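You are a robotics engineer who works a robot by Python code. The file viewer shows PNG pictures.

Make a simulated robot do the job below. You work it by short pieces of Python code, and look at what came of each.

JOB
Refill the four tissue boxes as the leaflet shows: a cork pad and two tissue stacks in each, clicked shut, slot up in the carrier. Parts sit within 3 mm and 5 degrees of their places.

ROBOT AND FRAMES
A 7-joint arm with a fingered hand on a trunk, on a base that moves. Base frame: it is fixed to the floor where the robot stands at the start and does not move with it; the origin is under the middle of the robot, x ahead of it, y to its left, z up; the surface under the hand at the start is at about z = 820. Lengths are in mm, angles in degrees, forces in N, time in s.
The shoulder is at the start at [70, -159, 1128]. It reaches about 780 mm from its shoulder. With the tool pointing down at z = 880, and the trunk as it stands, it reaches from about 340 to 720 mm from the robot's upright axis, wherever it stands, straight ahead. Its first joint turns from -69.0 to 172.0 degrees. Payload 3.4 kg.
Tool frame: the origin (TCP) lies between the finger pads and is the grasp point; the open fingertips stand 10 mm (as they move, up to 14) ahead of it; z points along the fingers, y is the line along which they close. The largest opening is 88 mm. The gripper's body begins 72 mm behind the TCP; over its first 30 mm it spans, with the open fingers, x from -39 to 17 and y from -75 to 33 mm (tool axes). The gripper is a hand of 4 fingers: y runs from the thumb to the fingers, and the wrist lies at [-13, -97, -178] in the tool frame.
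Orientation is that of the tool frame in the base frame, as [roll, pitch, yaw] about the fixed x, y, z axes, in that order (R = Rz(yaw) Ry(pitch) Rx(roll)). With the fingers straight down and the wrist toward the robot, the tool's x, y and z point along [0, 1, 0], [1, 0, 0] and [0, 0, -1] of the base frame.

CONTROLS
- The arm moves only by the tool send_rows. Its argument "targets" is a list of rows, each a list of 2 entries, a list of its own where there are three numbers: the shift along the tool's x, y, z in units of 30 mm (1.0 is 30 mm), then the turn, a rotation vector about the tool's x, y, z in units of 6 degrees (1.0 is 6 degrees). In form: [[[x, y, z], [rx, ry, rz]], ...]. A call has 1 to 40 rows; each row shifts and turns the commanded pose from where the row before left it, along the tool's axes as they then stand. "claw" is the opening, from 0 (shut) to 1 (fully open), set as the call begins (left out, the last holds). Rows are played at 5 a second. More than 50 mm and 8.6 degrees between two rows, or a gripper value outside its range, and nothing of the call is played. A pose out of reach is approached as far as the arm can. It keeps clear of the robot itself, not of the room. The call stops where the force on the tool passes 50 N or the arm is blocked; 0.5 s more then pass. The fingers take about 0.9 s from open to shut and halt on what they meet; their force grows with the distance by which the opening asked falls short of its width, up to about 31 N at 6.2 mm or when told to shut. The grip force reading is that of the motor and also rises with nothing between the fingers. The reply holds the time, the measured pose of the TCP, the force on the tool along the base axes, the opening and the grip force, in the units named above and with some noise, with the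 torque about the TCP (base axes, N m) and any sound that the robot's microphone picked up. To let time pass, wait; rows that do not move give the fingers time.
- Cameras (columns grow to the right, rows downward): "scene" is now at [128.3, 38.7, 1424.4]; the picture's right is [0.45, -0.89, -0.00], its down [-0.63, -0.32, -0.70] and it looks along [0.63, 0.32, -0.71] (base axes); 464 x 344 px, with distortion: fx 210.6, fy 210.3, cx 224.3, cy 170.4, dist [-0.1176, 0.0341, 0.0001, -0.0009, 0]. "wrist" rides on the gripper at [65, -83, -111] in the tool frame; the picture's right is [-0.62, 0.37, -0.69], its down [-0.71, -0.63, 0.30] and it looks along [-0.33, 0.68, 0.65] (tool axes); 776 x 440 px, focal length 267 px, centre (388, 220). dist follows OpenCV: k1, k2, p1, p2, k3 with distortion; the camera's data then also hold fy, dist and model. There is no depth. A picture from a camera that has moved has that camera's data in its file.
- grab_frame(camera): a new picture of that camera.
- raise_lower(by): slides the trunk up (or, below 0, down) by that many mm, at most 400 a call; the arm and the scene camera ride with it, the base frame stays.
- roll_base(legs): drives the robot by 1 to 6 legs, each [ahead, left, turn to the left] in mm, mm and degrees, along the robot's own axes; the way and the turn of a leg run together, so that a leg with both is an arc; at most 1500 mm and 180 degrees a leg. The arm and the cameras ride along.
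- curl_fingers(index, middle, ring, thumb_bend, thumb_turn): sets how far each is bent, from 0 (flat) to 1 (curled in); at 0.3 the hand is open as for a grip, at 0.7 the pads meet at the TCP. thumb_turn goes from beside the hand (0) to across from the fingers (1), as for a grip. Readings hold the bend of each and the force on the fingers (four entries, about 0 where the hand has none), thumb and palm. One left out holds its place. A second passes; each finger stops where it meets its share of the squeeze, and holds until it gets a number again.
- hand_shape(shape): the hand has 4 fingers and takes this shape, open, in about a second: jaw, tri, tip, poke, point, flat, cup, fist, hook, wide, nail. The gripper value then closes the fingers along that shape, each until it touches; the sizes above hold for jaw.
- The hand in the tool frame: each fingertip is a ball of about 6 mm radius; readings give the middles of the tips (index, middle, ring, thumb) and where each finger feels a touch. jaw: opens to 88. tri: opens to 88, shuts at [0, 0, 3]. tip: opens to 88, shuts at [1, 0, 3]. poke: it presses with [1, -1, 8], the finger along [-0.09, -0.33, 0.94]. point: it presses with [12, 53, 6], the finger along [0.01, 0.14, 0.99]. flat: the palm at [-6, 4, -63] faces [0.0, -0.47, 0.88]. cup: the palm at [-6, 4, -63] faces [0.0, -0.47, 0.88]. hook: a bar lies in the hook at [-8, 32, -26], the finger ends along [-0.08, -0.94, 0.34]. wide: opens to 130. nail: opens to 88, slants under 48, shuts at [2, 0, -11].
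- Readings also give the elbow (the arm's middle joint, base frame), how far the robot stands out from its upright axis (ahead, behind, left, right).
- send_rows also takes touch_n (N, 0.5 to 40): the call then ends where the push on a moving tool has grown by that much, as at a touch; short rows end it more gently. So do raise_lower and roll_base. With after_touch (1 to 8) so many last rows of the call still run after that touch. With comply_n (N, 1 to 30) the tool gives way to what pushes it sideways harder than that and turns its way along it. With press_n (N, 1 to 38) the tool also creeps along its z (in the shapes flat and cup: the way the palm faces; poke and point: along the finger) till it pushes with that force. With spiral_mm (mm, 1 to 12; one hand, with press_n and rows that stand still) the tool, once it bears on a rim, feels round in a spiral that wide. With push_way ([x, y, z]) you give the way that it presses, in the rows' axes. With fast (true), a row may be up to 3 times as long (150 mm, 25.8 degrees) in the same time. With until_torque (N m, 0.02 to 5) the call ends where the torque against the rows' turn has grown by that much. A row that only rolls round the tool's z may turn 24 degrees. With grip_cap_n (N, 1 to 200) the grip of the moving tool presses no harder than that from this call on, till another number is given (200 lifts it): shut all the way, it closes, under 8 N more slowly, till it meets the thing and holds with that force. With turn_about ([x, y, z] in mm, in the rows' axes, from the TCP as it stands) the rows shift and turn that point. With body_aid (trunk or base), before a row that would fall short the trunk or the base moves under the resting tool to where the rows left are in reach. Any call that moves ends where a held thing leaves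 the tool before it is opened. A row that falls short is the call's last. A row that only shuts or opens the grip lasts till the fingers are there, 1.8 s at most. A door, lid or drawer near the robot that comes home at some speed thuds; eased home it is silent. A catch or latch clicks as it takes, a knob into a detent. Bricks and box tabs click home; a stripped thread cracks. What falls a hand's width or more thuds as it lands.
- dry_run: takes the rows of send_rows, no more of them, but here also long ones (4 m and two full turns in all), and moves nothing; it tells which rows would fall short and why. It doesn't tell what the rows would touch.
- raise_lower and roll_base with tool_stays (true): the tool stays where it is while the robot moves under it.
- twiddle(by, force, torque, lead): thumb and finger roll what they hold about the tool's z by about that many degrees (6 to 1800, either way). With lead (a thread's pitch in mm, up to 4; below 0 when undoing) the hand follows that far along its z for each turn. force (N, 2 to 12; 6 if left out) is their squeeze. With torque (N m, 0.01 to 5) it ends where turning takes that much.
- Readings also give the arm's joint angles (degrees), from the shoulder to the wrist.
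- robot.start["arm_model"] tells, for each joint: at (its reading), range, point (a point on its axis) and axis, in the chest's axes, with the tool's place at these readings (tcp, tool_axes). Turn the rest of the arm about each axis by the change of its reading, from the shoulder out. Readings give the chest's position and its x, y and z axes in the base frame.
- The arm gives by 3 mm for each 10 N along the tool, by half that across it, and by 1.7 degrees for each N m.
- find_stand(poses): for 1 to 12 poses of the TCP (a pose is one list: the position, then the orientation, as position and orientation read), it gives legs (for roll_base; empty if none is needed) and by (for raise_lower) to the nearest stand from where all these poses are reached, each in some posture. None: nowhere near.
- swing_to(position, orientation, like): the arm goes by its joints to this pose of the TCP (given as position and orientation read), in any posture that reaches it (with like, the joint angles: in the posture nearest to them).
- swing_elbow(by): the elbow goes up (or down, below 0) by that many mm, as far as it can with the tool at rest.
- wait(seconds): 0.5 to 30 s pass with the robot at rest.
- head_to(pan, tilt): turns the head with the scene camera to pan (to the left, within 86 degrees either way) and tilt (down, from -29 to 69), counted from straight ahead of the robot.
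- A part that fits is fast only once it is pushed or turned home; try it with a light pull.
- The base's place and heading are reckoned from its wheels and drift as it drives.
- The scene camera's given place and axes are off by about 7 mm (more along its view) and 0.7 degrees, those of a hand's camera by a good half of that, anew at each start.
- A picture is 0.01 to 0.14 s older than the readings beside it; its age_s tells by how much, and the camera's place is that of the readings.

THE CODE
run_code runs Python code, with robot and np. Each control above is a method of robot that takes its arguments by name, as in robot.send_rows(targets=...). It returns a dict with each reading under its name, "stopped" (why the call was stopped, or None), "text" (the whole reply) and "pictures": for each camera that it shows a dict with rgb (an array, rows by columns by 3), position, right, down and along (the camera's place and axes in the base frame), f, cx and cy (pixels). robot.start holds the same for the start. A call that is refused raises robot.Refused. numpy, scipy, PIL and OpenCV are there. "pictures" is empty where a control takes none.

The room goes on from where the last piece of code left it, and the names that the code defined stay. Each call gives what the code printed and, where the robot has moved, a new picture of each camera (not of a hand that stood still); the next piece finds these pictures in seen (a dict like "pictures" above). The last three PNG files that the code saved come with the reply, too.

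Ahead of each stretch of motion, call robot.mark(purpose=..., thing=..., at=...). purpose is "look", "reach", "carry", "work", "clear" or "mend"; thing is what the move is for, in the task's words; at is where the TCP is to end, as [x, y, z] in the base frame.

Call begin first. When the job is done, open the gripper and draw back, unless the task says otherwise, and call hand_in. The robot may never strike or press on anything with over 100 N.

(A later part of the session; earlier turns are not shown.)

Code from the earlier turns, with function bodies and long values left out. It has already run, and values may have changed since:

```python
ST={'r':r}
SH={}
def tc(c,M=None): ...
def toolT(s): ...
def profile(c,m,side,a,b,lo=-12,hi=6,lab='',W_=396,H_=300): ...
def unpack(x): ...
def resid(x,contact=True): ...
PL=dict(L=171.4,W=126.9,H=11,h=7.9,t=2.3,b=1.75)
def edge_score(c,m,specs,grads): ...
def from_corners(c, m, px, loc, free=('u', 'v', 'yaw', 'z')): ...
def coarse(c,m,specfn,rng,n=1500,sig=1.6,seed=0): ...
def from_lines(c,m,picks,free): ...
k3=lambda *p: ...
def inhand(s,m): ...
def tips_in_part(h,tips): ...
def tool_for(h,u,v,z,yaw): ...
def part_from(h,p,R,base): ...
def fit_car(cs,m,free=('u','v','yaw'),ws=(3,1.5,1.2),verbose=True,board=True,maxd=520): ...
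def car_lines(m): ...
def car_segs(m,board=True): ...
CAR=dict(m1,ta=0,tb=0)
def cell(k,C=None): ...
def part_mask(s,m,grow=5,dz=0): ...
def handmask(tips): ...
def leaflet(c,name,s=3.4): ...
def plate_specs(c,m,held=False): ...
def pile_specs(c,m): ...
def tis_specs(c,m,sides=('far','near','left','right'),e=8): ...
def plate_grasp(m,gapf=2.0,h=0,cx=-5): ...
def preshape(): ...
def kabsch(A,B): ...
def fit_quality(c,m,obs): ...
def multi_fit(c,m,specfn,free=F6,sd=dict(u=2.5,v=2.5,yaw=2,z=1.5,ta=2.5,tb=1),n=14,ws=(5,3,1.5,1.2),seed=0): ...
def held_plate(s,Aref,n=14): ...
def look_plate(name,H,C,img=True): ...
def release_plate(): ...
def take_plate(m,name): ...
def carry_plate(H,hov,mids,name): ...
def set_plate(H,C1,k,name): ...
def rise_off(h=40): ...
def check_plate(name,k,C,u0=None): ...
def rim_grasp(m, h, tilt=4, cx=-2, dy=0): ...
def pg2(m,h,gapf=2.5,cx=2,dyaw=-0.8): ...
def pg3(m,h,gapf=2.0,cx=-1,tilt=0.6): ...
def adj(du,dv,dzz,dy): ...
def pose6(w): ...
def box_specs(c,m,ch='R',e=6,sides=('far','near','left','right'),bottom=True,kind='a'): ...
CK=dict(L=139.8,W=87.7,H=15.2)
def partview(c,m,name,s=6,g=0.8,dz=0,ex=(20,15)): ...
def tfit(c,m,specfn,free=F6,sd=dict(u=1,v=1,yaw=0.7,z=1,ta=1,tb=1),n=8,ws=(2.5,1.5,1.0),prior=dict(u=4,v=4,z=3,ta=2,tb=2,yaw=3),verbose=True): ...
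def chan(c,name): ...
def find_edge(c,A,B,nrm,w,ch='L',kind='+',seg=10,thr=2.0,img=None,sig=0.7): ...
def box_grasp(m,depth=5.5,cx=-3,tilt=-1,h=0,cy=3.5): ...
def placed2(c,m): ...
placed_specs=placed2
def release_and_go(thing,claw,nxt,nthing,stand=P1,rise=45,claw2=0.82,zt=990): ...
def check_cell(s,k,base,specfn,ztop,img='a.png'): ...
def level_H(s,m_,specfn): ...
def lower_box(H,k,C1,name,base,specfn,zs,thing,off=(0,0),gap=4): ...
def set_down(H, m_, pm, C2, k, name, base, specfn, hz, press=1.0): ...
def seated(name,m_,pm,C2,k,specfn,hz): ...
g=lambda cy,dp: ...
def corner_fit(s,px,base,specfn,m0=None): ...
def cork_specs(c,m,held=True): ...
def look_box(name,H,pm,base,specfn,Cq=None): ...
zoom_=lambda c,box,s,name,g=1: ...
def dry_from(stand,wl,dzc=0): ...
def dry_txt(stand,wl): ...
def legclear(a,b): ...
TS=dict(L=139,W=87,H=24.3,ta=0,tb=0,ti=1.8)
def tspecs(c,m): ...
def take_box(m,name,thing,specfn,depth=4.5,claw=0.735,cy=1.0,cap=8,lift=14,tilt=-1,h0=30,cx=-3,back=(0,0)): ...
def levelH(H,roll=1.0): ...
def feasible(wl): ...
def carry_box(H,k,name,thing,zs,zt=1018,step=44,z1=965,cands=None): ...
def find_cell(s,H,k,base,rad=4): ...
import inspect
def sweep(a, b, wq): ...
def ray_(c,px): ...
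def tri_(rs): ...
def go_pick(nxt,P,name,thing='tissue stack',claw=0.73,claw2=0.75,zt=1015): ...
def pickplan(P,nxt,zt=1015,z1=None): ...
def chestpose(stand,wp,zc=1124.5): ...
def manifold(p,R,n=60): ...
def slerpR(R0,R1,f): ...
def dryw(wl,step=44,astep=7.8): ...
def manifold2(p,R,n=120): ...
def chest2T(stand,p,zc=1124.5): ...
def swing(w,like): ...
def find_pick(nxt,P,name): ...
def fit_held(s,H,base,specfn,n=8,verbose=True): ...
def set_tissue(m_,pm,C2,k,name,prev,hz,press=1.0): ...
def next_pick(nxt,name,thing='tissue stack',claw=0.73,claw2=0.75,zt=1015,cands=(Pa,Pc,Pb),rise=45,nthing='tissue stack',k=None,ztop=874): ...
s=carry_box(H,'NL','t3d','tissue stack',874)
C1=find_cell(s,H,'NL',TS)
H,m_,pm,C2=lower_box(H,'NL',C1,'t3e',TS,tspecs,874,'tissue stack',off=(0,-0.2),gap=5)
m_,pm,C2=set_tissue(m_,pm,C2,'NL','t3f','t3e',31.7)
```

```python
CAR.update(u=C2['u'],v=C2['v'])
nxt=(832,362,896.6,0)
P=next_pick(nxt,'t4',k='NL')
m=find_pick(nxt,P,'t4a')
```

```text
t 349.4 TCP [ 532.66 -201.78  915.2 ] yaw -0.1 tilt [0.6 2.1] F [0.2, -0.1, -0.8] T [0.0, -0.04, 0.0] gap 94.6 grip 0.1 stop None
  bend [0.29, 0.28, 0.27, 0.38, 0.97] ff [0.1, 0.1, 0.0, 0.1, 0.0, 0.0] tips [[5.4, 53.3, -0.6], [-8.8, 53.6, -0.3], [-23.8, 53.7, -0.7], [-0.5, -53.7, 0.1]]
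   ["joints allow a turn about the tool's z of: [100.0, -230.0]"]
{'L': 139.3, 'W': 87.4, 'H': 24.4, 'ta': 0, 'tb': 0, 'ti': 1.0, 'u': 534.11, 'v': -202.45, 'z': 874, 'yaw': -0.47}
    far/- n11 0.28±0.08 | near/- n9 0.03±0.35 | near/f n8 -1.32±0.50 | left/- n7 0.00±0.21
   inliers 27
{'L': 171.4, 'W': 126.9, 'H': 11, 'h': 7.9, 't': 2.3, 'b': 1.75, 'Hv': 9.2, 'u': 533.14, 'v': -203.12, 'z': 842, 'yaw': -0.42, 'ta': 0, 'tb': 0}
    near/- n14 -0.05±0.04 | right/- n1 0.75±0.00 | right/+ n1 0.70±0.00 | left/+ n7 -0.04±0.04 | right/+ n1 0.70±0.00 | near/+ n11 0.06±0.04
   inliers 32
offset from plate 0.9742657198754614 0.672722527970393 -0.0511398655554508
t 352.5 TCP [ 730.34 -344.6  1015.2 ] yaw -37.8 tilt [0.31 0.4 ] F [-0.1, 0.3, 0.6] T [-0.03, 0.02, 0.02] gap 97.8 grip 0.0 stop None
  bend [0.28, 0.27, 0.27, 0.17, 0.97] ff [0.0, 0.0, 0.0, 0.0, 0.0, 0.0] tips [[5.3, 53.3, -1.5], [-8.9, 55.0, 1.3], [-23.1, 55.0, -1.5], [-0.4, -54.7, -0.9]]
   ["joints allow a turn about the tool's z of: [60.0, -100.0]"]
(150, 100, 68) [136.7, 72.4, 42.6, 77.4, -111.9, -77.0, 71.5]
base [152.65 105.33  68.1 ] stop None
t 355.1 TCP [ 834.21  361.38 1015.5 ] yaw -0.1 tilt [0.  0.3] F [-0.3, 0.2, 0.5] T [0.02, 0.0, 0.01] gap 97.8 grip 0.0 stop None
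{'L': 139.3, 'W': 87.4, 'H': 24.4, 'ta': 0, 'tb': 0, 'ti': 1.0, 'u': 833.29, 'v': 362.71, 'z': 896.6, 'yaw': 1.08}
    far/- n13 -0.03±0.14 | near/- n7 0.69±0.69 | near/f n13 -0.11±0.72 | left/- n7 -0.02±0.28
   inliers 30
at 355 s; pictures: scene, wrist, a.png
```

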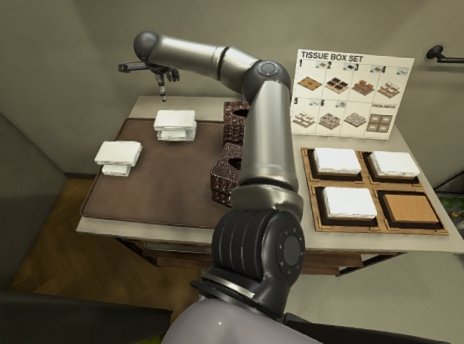

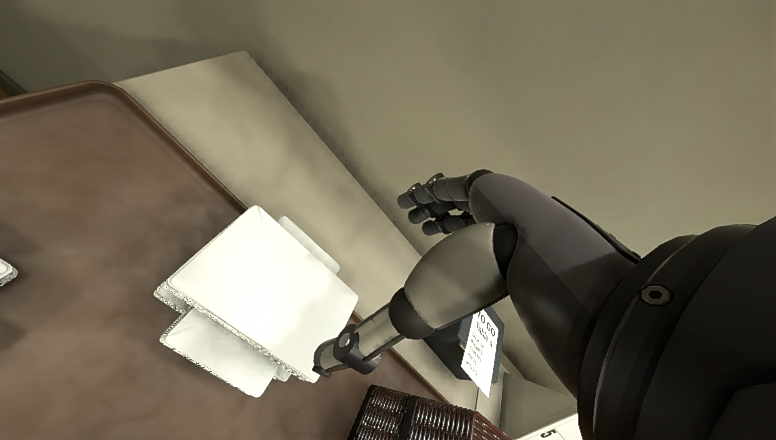

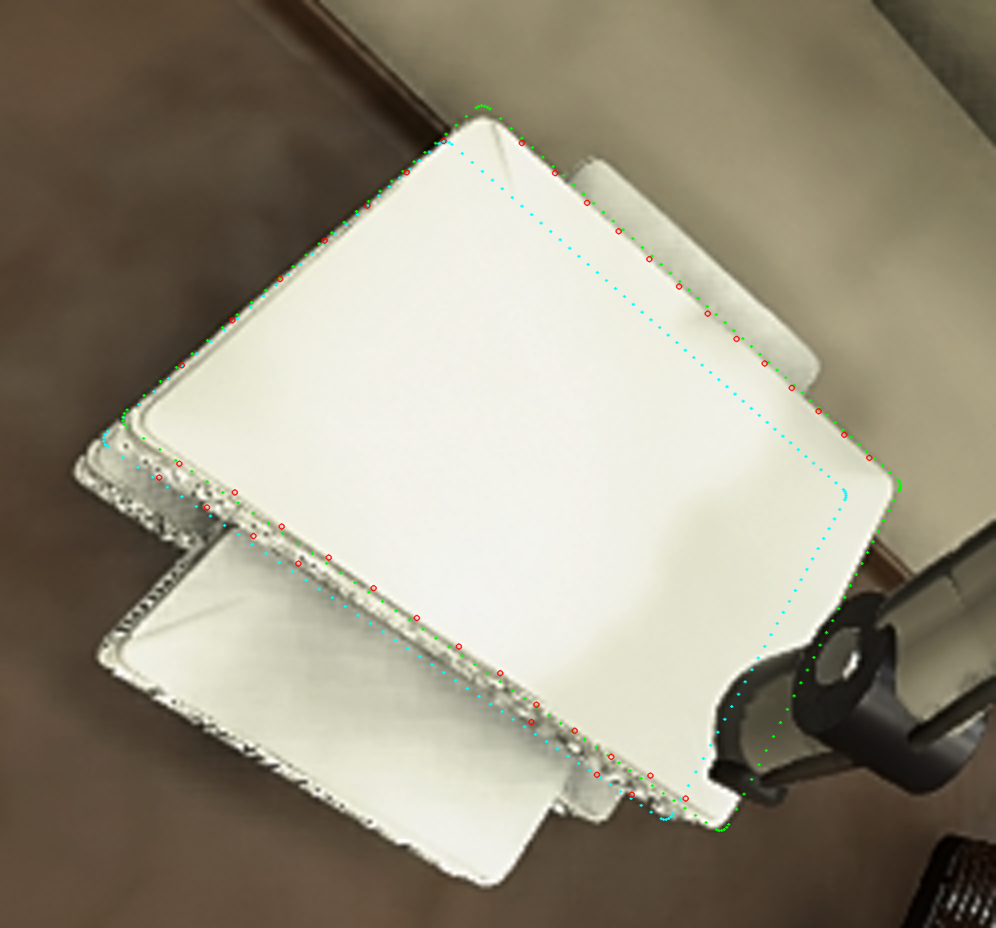

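```python
H,m_=take_box(m,'t4','tissue stack',tspecs,depth=6.5,claw=0.75,cy=0.3,cx=-2);print(ST['r']['joint angles'],ST['r']['elbow'])
```

```text
t 357.0 TCP [833.82 364.08 891.5 ] yaw 1.2 tilt [1.1  0.12] F [-0.4, -1.0, 0.2] T [-0.01, -0.03, -0.02] gap 97.8 grip 0.1 stop None
  bend [0.28, 0.27, 0.27, 0.17, 0.97] ff [0.1, 0.0, 0.0, 0.0, 0.1, 0.0] tips [[5.3, 53.3, -1.5], [-8.9, 55.0, 1.3], [-23.1, 55.0, -1.5], [-0.4, -54.7, -0.9]]
   ["joints allow a turn about the tool's z of: [60.0, -100.0]"]
{'L': 139.3, 'W': 87.4, 'H': 24.4, 'ta': 0, 'tb': 0, 'ti': 1.0, 'u': 832.74, 'v': 364.24, 'z': 896.77, 'yaw': 1.24}
    far/- n4 0.03±0.03 | near/- n8 1.04±0.68 | near/f n9 -0.55±0.61 | left/- n7 -0.03±0.66 | right/- n2 0.04±0.06
   inliers 16
[[ 53.63   7.3   -4.  ]
 [ 55.34  -6.9   -6.79]
 [ 55.26 -21.11  -4.01]
 [-54.36   1.88  -6.46]]
t 358.3 TCP [833.39 363.99 892.  ] yaw 1.1 tilt [ 1.   -0.08] F [0.2, -0.4, 1.1] T [-0.04, 0.06, 0.0] gap 88.3 grip 8.5 stop None
  bend [0.31, 0.3, 0.31, 0.24, 0.97] ff [3.2, 2.1, 2.1, 0.1, 7.9, 0.0] tips [[4.8, 50.2, 1.3], [-8.9, 49.4, 3.5], [-22.4, 48.5, -0.3], [-0.1, -49.6, 1.2]]
   ['mean force: [-0.16, 0.1, 0.25]', 'touch: [[6.4, 45.0, -5.1], [-9.2, 45.3, 3.1], [-23.3, 45.2, 0.0], [0.6, -42.5, -6.7]]', "joints allow a turn about the tool's z of: [60.0, -100.0]"]
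t 359.4 TCP [834.05 363.39 905.  ] yaw 1.2 tilt [1.1  0.02] F [0.1, 0.1, 0.1] T [-0.05, -0.01, 0.0] gap 88.4 grip 8.3 stop None
  bend [0.31, 0.3, 0.31, 0.24, 0.97] ff [3.3, 2.0, 2.2, 0.1, 7.4, 0.0] tips [[4.8, 50.2, 1.3], [-8.9, 49.4, 3.5], [-22.4, 48.5, -0.3], [-0.1, -49.6, 1.2]]
   ['mean force: [0.3, -0.05, -0.41]', 'touch: [[5.8, 44.6, -5.6], [-8.4, 45.2, 2.8], [-23.1, 45.5, 0.3], [0.8, -42.9, -6.4]]', "joints allow a turn about the tool's z of: [70.0, -100.0]"]
{'L': 139.3, 'W': 87.4, 'H': 24.4, 'ta': -1.38, 'tb': -2.31, 'ti': 1.0, 'u': 835.86, 'v': 361.86, 'z': 910.04, 'yaw': -0.33}
    far/- n4 -0.01±0.23 | near/- n8 0.06±0.41 | near/f n9 -0.08±0.60 | left/- n7 0.08±0.78 | right/- n2 0.02±0.25
[-2.14  2.76 -4.84] [-1.29 -1.5   1.44] [[ 47.1    8.3   -7.01]
 [ 46.59  -5.35  -9.55]
 [ 46.11 -18.96  -6.09]
 [-52.52   0.87  -4.82]]
[125.3, 71.9, 35.6, 79.5, -115.6, -62.0, 83.3] [551.2, 258.4, 1163.0]
at 359 s; pictures: scene, wrist, a.png
```

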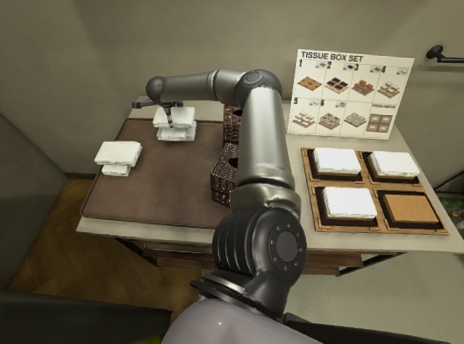

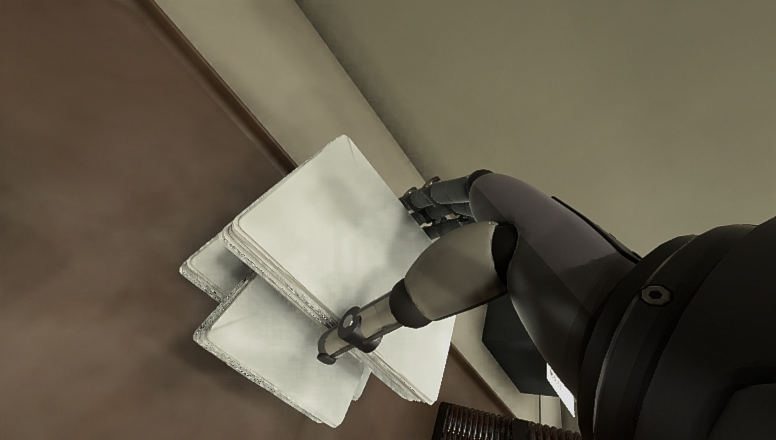

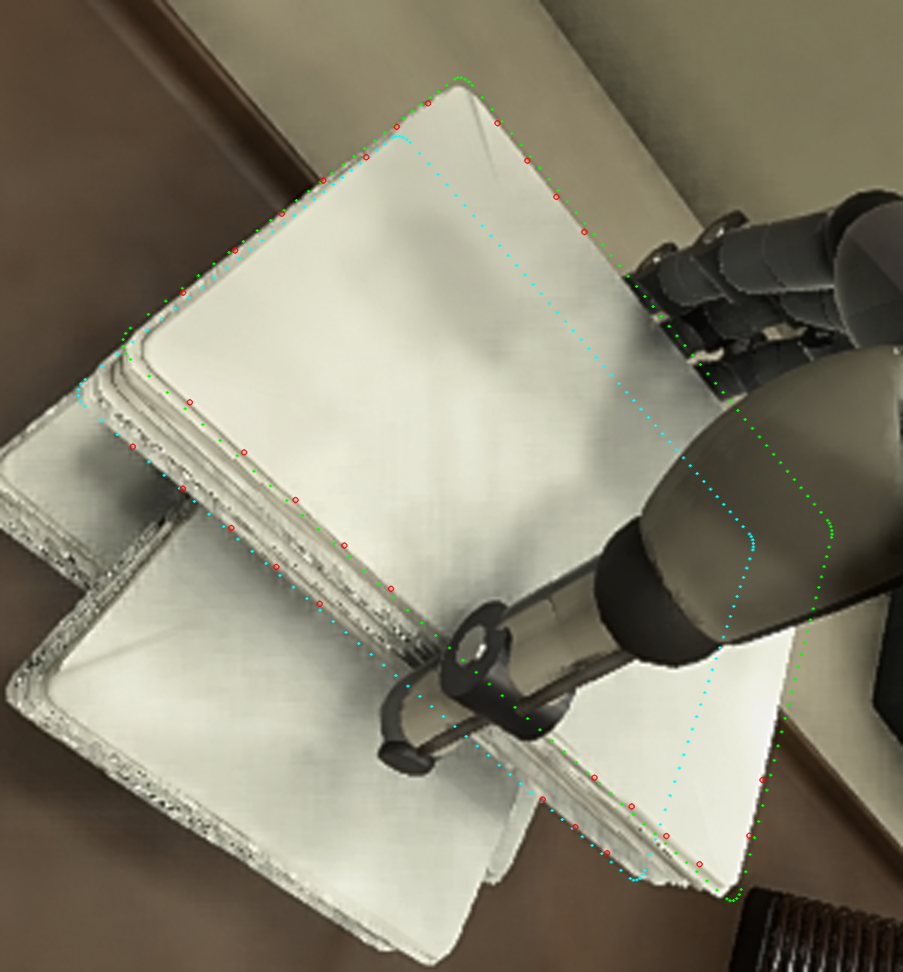

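```python
def bring(H,k,name,zs,off=(0,0),z1=1000):
    H=levelH(H)
    s=carry_box(H,k,name+'d','tissue stack',zs,z1=z1)
    print(s['r']['joint angles'])
    C1=find_cell(s,H,k,TS)
    m_,obs,c=fit_held(s,H,TS,tspecs);print(inhand(s,m_)[0])
    assert abs(C1['u']-CAR['u'])<8 and abs(C1['v']-CAR['v'])<8 and abs(m_['ta'])<6 and np.linalg.norm(inhand(s,m_)[0]-H[0])<3
    H=inhand(s,dict(m_,tb=m_['tb']+1.2,ta=0.8*m_['ta'],yaw=m_['yaw']+0.4))
    CAR.update(u=C1['u'],v=C1['v'],yaw=C1['yaw'])
    H,m_,pm,C2=lower_box(H,k,C1,name+'e',TS,tspecs,zs,'tissue stack',off=off,gap=5)
    print(H[0],cell(k,C2),ST['r']['elbow'],ST['r']['joint angles'])
    return H,m_,pm,C2
H,m_,pm,C2=bring(H,'NR','t4',874,off=(0,0.7))
```

```text
(30, -130, 30) [ 718.77  192.54 1013.11] 39.15398265049694
t 362.6 TCP [ 719.09  191.89 1013.  ] yaw 38.9 tilt [0.98 0.54] F [-1.0, 0.6, -0.7] T [0.01, -0.01, 0.0] gap 84.6 grip 7.9 stop None
  bend [0.32, 0.31, 0.32, 0.36, 0.97] ff [3.0, 2.0, 2.4, 0.1, 7.5, 0.0] tips [[4.8, 50.2, 1.3], [-10.0, 48.7, 4.2], [-22.4, 48.5, -0.3], [-0.2, -49.3, 1.1]]
   ['touch: [[5.0, 45.9, -5.7], [-8.8, 45.6, 3.0], [-23.3, 45.7, -0.4], [0.5, -42.5, -6.8]]', "joints allow a turn about the tool's z of: [70.0, -110.0]"]
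base [  27.21 -133.85   30.3 ] stop None
t 365.1 TCP [ 529.97 -411.48 1012.6 ] yaw 1.4 tilt [ 1.1  -0.17] F [0.0, 1.0, -0.6] T [0.02, -0.01, 0.0] gap 85.0 grip 7.9 stop None
   ['touch: [[6.2, 45.2, -6.0], [-8.9, 44.9, 3.5], [-23.4, 44.9, 0.9], [1.1, -43.6, -7.1]]']
[3.1, 1.9, 2.4, 0.0, 7.4, 0.0] [[4.8, 50.2, 1.3], [-10.0, 48.7, 4.2], [-22.4, 48.5, -0.3], [-0.2, -49.3, 1.1]] [0.32, 0.31, 0.32, 0.36, 0.97]
[145.7, 127.9, 75.5, 121.3, -117.3, -96.8, 15.1]
carrier 55 610.23 -308.52 -0.53
{'L': 139.3, 'W': 87.4, 'H': 24.4, 'ta': -0.46, 'tb': -1.22, 'ti': 1.0, 'u': 531.86, 'v': -412.6, 'z': 1018.99, 'yaw': 0.2}
    far/- n4 -0.05±0.20 | near/- n9 0.01±0.33 | near/f n9 -0.11±0.64 | left/- n7 -0.04±0.31 | right/- n2 0.10±0.23
[-2.13  2.69 -5.79]
t 366.9 TCP [ 529.05 -412.16  872.8 ] yaw 0.3 tilt [1.2  0.01] F [-0.2, 0.6, -0.4] T [-0.03, 0.01, -0.01] gap 85.0 grip 7.8 stop None
  bend [0.32, 0.31, 0.32, 0.36, 0.97] ff [3.0, 1.9, 2.4, 0.1, 7.3, 0.0] tips [[4.8, 50.2, 1.3], [-10.0, 48.7, 4.2], [-22.4, 48.5, -0.3], [-0.2, -49.3, 1.1]]
   ['touch: [[6.1, 45.0, -6.2], [-9.5, 45.2, 1.9], [-23.0, 45.3, 0.0], [1.0, -42.9, -7.0]]', "joints allow a turn about the tool's z of: [140.0, -190.0]"]
{'L': 139.3, 'W': 87.4, 'H': 24.4, 'ta': -1.06, 'tb': -1.22, 'ti': 1.0, 'u': 529.6, 'v': -412.87, 'z': 880.12, 'yaw': -1.23}
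    far/- n4 -0.24±0.37 | near/- n9 0.14±0.19 | near/f n9 -0.20±0.70 | left/- n7 -0.12±0.47 | right/- n2 0.20±0.23
{'u': 610.78, 'v': -309.08, 'z': 837.09} n 51 mad 0.27
    {'ui': (6, 0.28), 'uo': (6, 0.22), 'vi': (16, 0.08), 'vo': (23, 0.18)}
{'L': 171.4, 'W': 126.9, 'H': 11, 'h': 7.9, 't': 2.3, 'b': 1.75, 'Hv': 9.2, 'u': 527.52, 'v': -412.29, 'z': 842.76, 'yaw': -0.45, 'ta': 0, 'tb': 0}
    near/- n11 -0.05±0.08 | right/- n1 -0.07±0.00 | right/+ n1 0.12±0.00 | left/+ n7 -0.01±0.06 | right/+ n1 -0.02±0.00 | near/+ n11 0.05±0.03
   inliers 32
[-2.09  2.08 -7.26] (np.float64(529.496779944152), np.float64(-413.6069773560256), -0.5259128401271512) [269.6, -424.3, 986.8] [130.2, 139.0, 61.0, 121.5, -126.5, -68.3, 17.4]
at 367 s; pictures: scene, wrist, b.png, a.png
```

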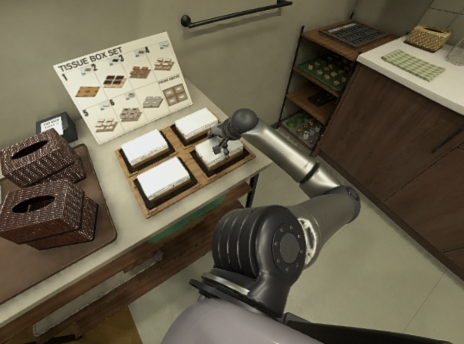

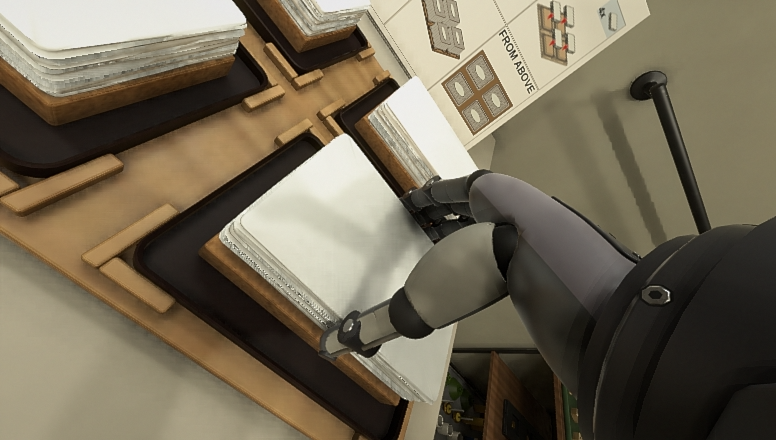

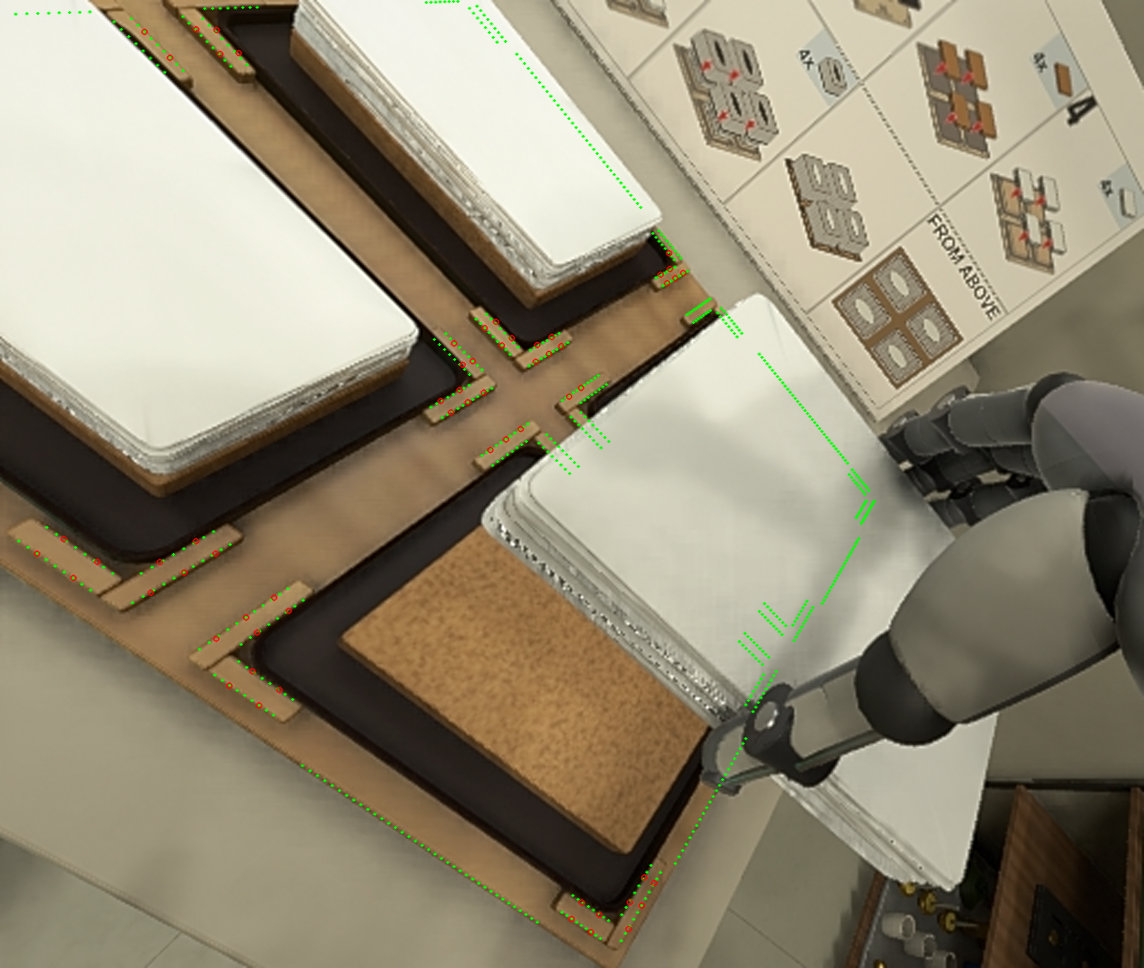

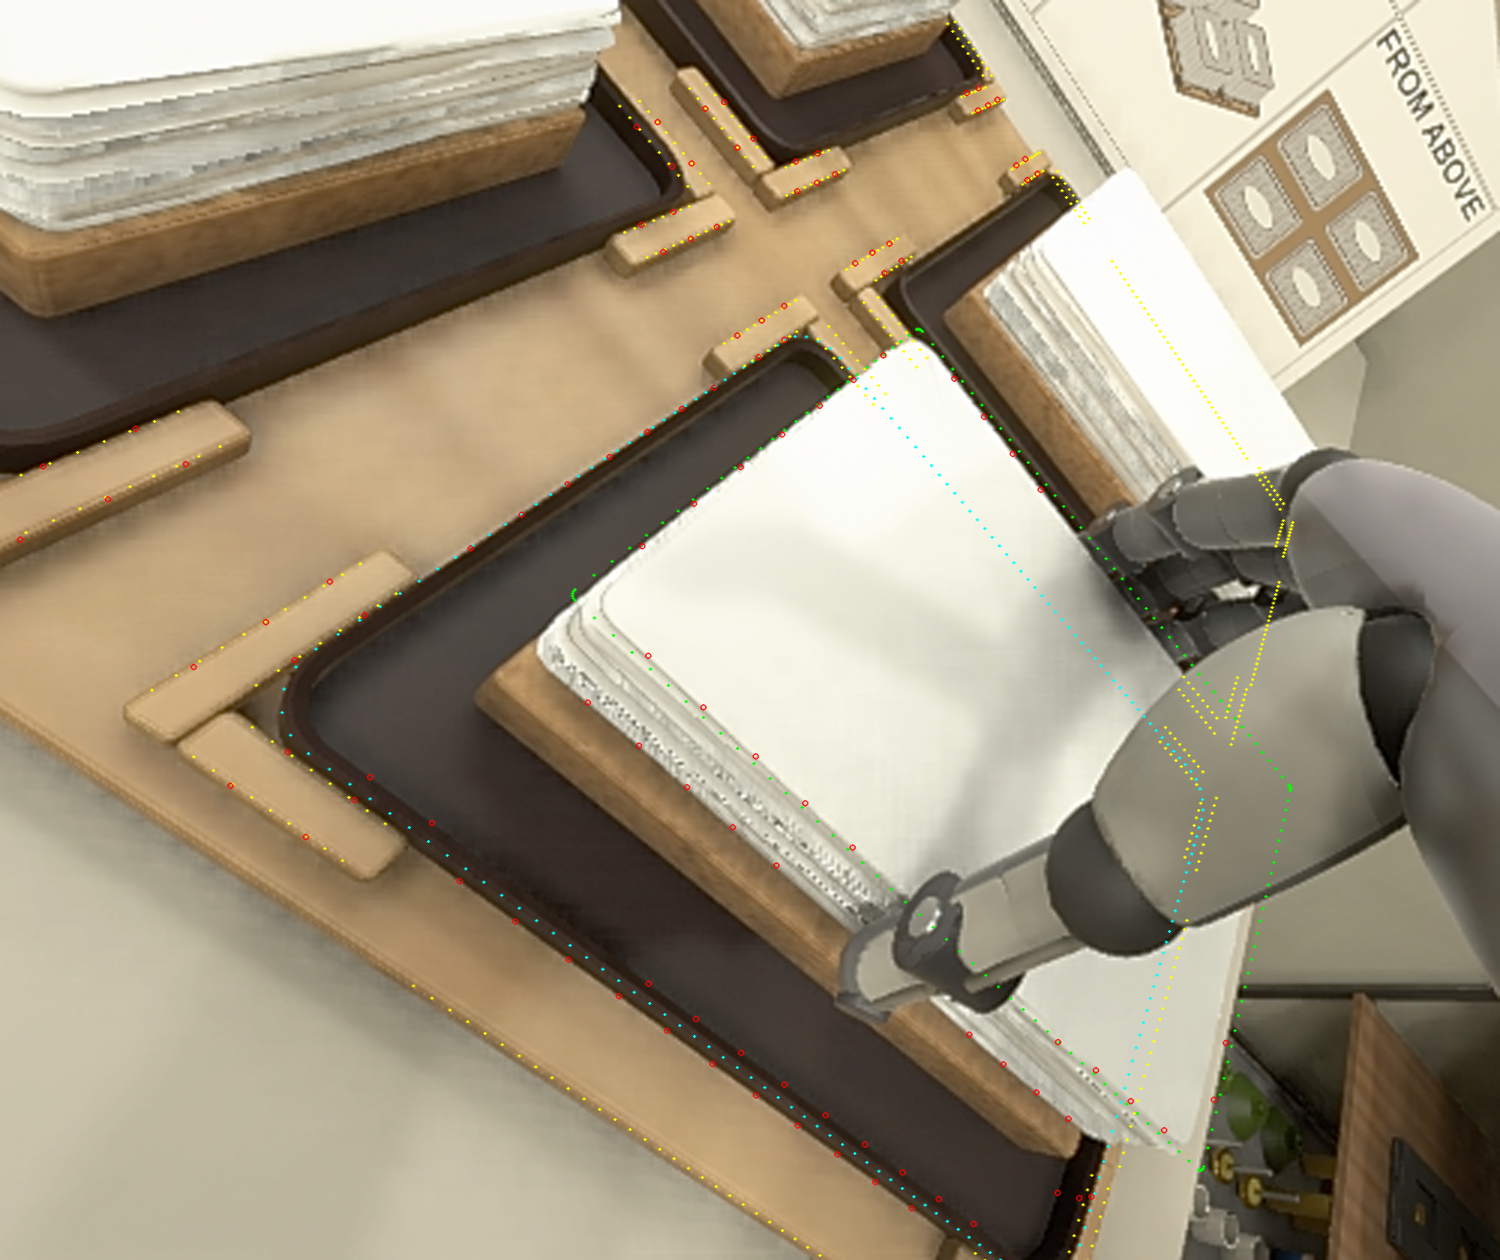

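```python
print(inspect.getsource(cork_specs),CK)
def three(sn,k,Hh,C,base=CK,specfn=cork_specs,z=849.3):
    s_=SH[sn];c_=tc(s_);mh=part_from(Hh,*toolT(s_),TS);cc=dict(c_,mask=c_['mask']|part_mask(s_,mh,4))
    u,v,y=cell(k,C)
    p2,o2=tfit(cc,dict(PL,u=u,v=v,z=842,yaw=y,ta=0,tb=0),placed_specs,free=('u','v','yaw'),n=8,sd=dict(u=1.5,v=1.5,yaw=0.4),verbose=False)
    k2,o3=tfit(cc,dict(base,u=u,v=v,z=z,yaw=y,ta=0,tb=0),specfn,free=('u','v','yaw'),n=8,sd=dict(u=1.5,v=1.5,yaw=0.4))
    print('plate-cell %.2f %.2f  lower-cell %.2f %.2f yaw %.2f'%(p2['u']-u,p2['v']-v,k2['u']-u,k2['v']-v,k2['yaw']-y))
    return k2,p2
three('t4d','NR',H,CAR)
```

```text
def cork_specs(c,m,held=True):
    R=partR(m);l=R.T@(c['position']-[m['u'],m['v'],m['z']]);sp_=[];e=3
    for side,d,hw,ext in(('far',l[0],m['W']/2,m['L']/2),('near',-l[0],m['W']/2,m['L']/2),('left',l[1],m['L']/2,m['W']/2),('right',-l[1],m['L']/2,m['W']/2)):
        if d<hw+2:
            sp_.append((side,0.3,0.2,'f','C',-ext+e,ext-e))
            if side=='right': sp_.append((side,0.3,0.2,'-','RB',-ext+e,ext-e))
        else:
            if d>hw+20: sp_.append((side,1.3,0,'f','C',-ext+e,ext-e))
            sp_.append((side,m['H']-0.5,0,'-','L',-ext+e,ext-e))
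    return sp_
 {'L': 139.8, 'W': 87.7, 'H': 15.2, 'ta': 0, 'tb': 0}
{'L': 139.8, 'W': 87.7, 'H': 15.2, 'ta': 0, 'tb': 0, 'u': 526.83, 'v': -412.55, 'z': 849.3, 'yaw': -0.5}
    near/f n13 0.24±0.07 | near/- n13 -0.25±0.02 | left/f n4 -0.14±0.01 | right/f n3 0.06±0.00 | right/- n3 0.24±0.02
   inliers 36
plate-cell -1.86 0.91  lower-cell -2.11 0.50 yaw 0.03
at 367 s; pictures: none, as the robot has not moved
```

```python
m_,pm,C2=set_tissue(dict(m_,z=m_['z']-0.5),pm,C2,'NR','t4f','t4e',31.7,press=0.8)
```

```text
aim 528.5087046363308 -412.94995112823904 874.4587906625364 now 529.5950862118387 -412.87438619356186 879.6239747591619
t 368.2 TCP [ 527.01 -411.27  868.6 ] yaw 0.8 tilt [1.19 0.92] F [0.8, 0.0, 2.7] T [-0.04, -0.03, -0.03] gap 85.0 grip 7.8 stop None
  bend [0.32, 0.31, 0.32, 0.36, 0.97] ff [3.1, 2.1, 2.5, 0.0, 7.3, 0.0] tips [[4.8, 50.2, 1.3], [-10.0, 48.7, 4.2], [-22.4, 48.5, -0.3], [-0.2, -49.3, 1.1]]
   ['mean force: [0.39, -0.31, 2.23]', 'touch: [[6.2, 45.5, -6.5], [-9.2, 45.8, 3.0], [-22.0, 44.8, 0.3], [0.5, -42.8, -8.6]]', "joints allow a turn about the tool's z of: [140.0, -190.0]"]
{'L': 171.4, 'W': 126.9, 'H': 11, 'h': 7.9, 't': 2.3, 'b': 1.75, 'Hv': 9.2, 'u': 527.7, 'v': -411.54, 'z': 843.29, 'yaw': -0.44, 'ta': 0, 'tb': 0}
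    near/- n10 -0.04±0.05 | right/- n1 -0.12±0.00 | right/+ n1 0.15±0.00 | left/+ n7 0.01±0.03 | right/+ n1 -0.00±0.00 | near/+ n11 0.04±0.03
   inliers 31
{'u': 610.8, 'v': -308.38, 'z': 837.77} n 45 mad 0.30
    {'ui': (4, 0.41), 'uo': (7, 0.23), 'vi': (12, 0.06), 'vo': (22, 0.23)}
{'L': 139.3, 'W': 87.4, 'H': 24.4, 'ta': 0, 'tb': 0, 'ti': 1.0, 'u': 529.55, 'v': -412.09, 'z': 875.08, 'yaw': 0.09}
    far/- n4 0.69±0.05 | near/- n9 0.17±0.32 | near/f n9 -1.56±0.70 | left/- n7 0.05±0.21 | right/- n1 1.05±0.00
   inliers 16
part-plate 1.87 -0.54 yaw 0.53 | part-cell 0.03 0.82
at 368 s; pictures: scene, wrist, a.png
```

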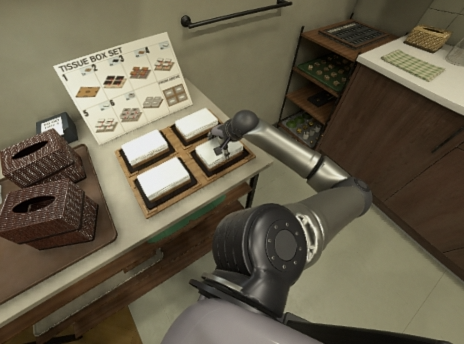

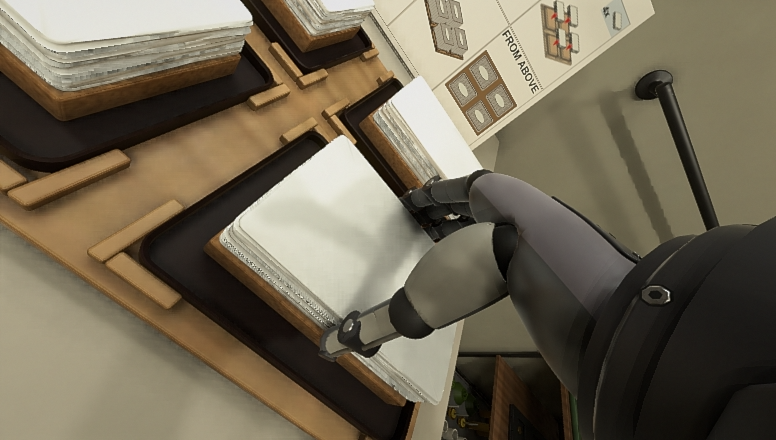

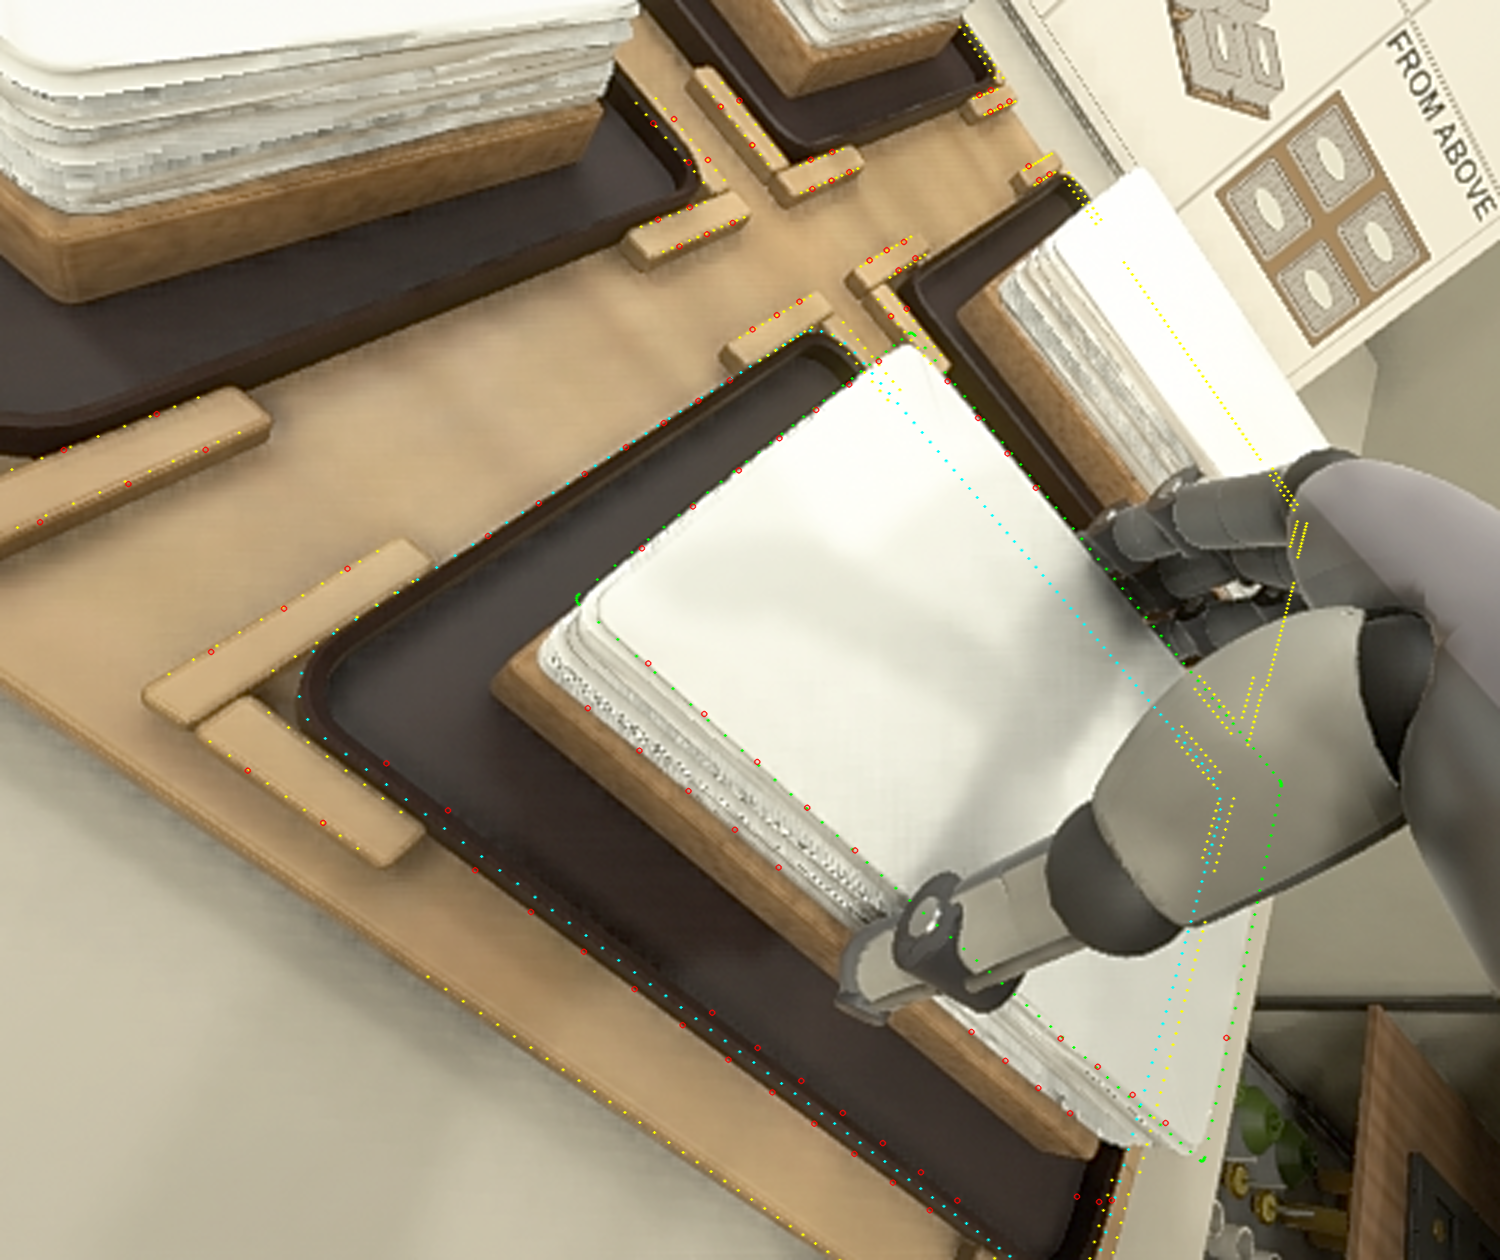

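```python
CAR.update(u=C2['u'],v=C2['v'])
nxt=(832,363,872.2,90)
P=next_pick(nxt,'t5',k='NR')
m=find_pick(nxt,P,'t5a')
```

```text
t 370.2 TCP [ 527.34 -410.85  912.6 ] yaw 0.8 tilt [1.09 0.92] F [0.4, 0.5, -0.4] T [-0.01, 0.03, -0.01] gap 97.3 grip 0.0 stop None
  bend [0.29, 0.28, 0.27, 0.19, 0.97] ff [0.0, 0.0, 0.0, 0.0, 0.1, 0.0] tips [[4.8, 52.9, -0.1], [-8.9, 53.7, 0.8], [-23.3, 53.3, -1.2], [0.7, -53.7, -0.7]]
   ["joints allow a turn about the tool's z of: [110.0, -160.0]"]
{'L': 139.3, 'W': 87.4, 'H': 24.4, 'ta': 0, 'tb': 0, 'ti': 1.0, 'u': 530.69, 'v': -412.15, 'z': 874, 'yaw': 0.3}
    far/- n11 0.10±0.04 | near/- n9 0.10±0.25 | near/f n7 -1.06±0.38 | left/- n7 -0.11±0.22 | right/- n2 0.94±0.01
   inliers 28
{'L': 171.4, 'W': 126.9, 'H': 11, 'h': 7.9, 't': 2.3, 'b': 1.75, 'Hv': 9.2, 'u': 528.65, 'v': -411.73, 'z': 842, 'yaw': -0.49, 'ta': 0, 'tb': 0}
    near/- n14 -0.04±0.06 | right/- n1 0.33±0.00 | right/+ n1 0.38±0.00 | left/+ n7 -0.05±0.03 | right/+ n1 0.23±0.00 | near/+ n11 0.03±0.02
   inliers 35
offset from plate 2.0402048991521724 -0.41759856573099796 0.7881092723813943
t 373.7 TCP [ 728.33 -344.35 1013.1 ] yaw 52.6 tilt [0.04 0.22] F [-1.4, 0.2, -0.3] T [-0.02, -0.01, -0.02] gap 97.1 grip 0.0 stop None
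  bend [0.27, 0.27, 0.26, 0.17, 0.97] ff [0.0, 0.1, 0.0, 0.0, 0.0, 0.0] tips [[4.4, 53.8, -0.9], [-8.8, 55.2, 0.8], [-22.6, 54.1, -2.3], [0.2, -54.9, -1.3]]
   ["joints allow a turn about the tool's z of: [150.0, -10.0]"]
(150, 100, 68) [115.8, 72.4, 65.9, 45.5, -55.8, -72.4, -53.8]
base [146.89  99.57  67.4 ] stop None
t 376.0 TCP [ 833.69  358.41 1012.6 ] yaw 90.0 tilt [-0.1  0.2] F [0.4, 0.0, -0.8] T [0.06, 0.0, 0.02] gap 97.1 grip 0.1 stop None
{'L': 139.3, 'W': 87.4, 'H': 24.4, 'ta': 0, 'tb': 0, 'ti': 1.0, 'u': 833.3, 'v': 359.12, 'z': 872.2, 'yaw': 91.15}
    far/- n13 0.21±0.18 | near/- n10 0.22±0.60 | near/f n11 -0.29±0.69 | left/- n7 -0.05±0.16
   inliers 32
at 376 s; pictures: scene, wrist, a.png
```

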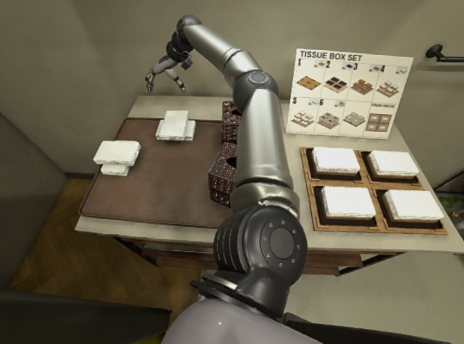

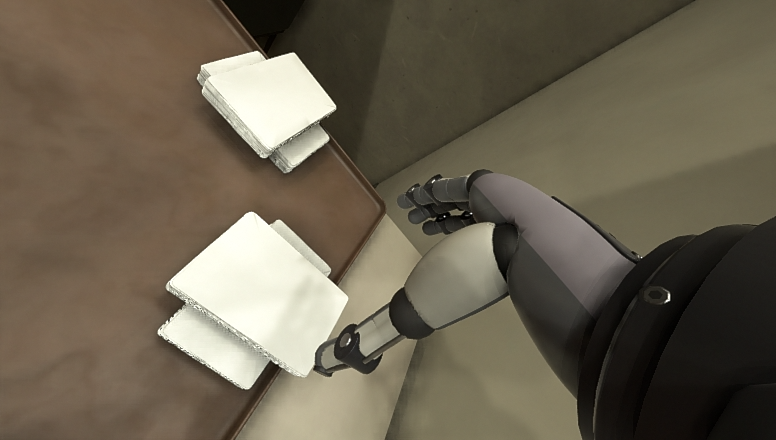

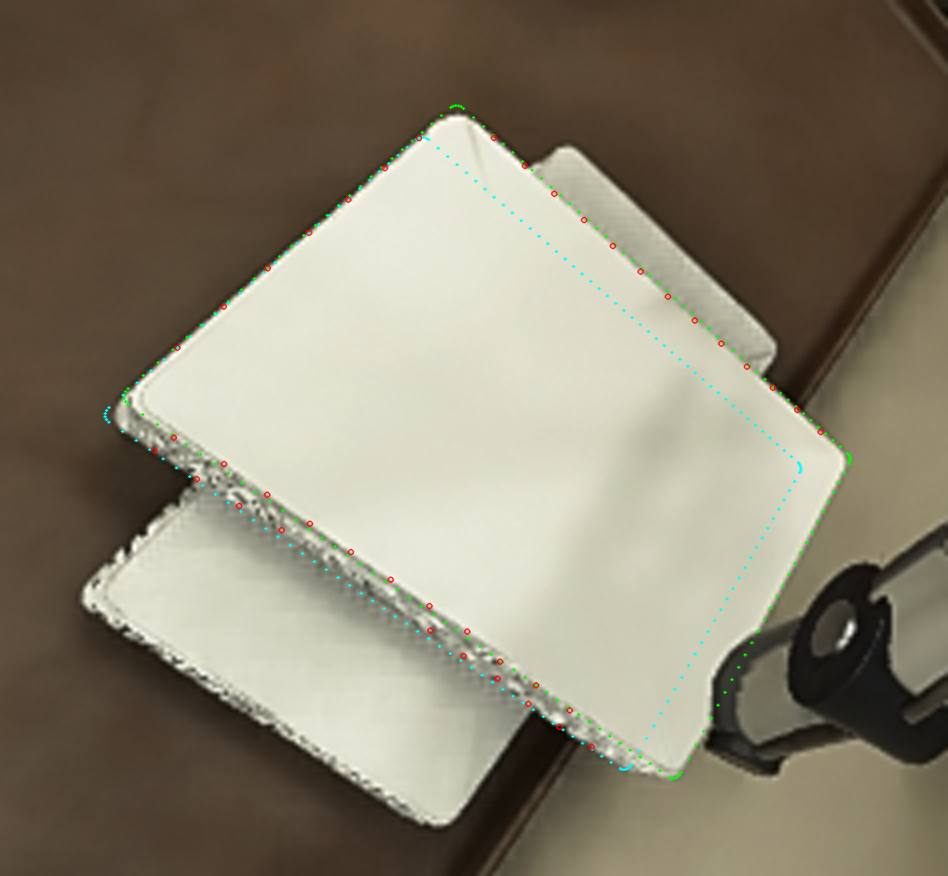

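```python
H,m_=take_box(m,'t5','tissue stack',tspecs,depth=6.5,claw=0.75,cy=0.3,cx=-2);print(ST['r']['joint angles'],ST['r']['elbow'])
```

```text
t 378.0 TCP [832.99 361.09 863.7 ] yaw 91.0 tilt [0.18 0.9 ] F [-0.9, -0.2, -0.6] T [0.01, 0.01, -0.03] gap 97.1 grip 0.0 stop None
  bend [0.27, 0.27, 0.26, 0.17, 0.97] ff [0.0, 0.1, 0.0, 0.0, 0.1, 0.0] tips [[4.4, 53.8, -0.9], [-8.8, 55.2, 0.8], [-22.6, 54.1, -2.3], [0.2, -54.9, -1.3]]
   ["joints allow a turn about the tool's z of: [30.0, -10.0]"]
{'L': 139.3, 'W': 87.4, 'H': 24.4, 'ta': 0, 'tb': 0, 'ti': 1.0, 'u': 834.13, 'v': 360.03, 'z': 872.62, 'yaw': 90.95}
    far/- n4 0.06±0.01 | near/- n8 0.81±0.62 | near/f n9 -1.27±0.59 | left/- n7 0.06±0.24 | right/- n2 -0.00±0.00
   inliers 18
[[ 55.     6.16  -6.88]
 [ 56.45  -7.04  -8.55]
 [ 55.34 -20.84  -5.45]
 [-53.69   1.68  -8.12]]
t 379.5 TCP [832.69 360.76 865.  ] yaw 90.9 tilt [0.18 1.1 ] F [0.8, -0.3, 3.6] T [0.12, 0.01, 0.02] gap 80.7 grip 7.7 stop None
  bend [0.3, 0.33, 0.34, 0.35, 0.97] ff [4.8, 2.1, 1.2, 0.1, 7.9, 0.0] tips [[4.9, 50.0, 2.3], [-9.3, 45.4, 3.2], [-23.7, 45.7, -0.2], [-1.1, -53.6, 0.3]]
   ['mean force: [-0.16, 0.15, 1.32]', 'touch: [[6.1, 41.7, -6.5], [-8.1, 43.1, 3.2], [-22.9, 41.9, 0.2], [1.7, -45.8, -10.3]]', "joints allow a turn about the tool's z of: [30.0, -10.0]"]
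t 380.9 TCP [832.63 362.03 878.5 ] yaw 91.0 tilt [0.18 0.9 ] F [0.2, -0.1, 0.3] T [0.0, -0.01, -0.03] gap 80.8 grip 7.8 stop None
  bend [0.3, 0.33, 0.34, 0.34, 0.97] ff [4.6, 2.6, 1.5, 0.0, 8.7, 0.1] tips [[5.3, 48.7, 2.9], [-10.0, 46.6, 3.3], [-23.0, 47.0, 0.0], [-1.5, -51.8, -0.4]]
   ['mean force: [0.11, -0.18, 0.07]', 'touch: [[5.6, 41.5, -6.7], [-9.7, 41.4, 2.5], [-23.2, 41.6, -0.4], [0.4, -46.8, -9.2]]', "joints allow a turn about the tool's z of: [150.0, -10.0]"]
{'L': 139.3, 'W': 87.4, 'H': 24.4, 'ta': -3.18, 'tb': -0.57, 'ti': 1.0, 'u': 833.03, 'v': 360.2, 'z': 884.12, 'yaw': 90.73}
    far/- n4 -0.03±0.17 | near/- n8 0.05±0.39 | near/f n8 -0.20±0.92 | left/- n7 -0.06±0.21 | right/- n2 0.06±0.20
[-1.72 -0.26 -6.87] [ 0.27 -3.14  0.31] [[ 48.97   7.8   -9.13]
 [ 46.95  -7.47 -10.37]
 [ 47.41 -20.62  -7.79]
 [-51.51   0.31  -6.7 ]]
[95.8, 72.5, 62.4, 45.9, -37.1, -55.8, -68.0] [553.4, 263.8, 1120.5]
at 381 s; pictures: scene, wrist, a.png
```

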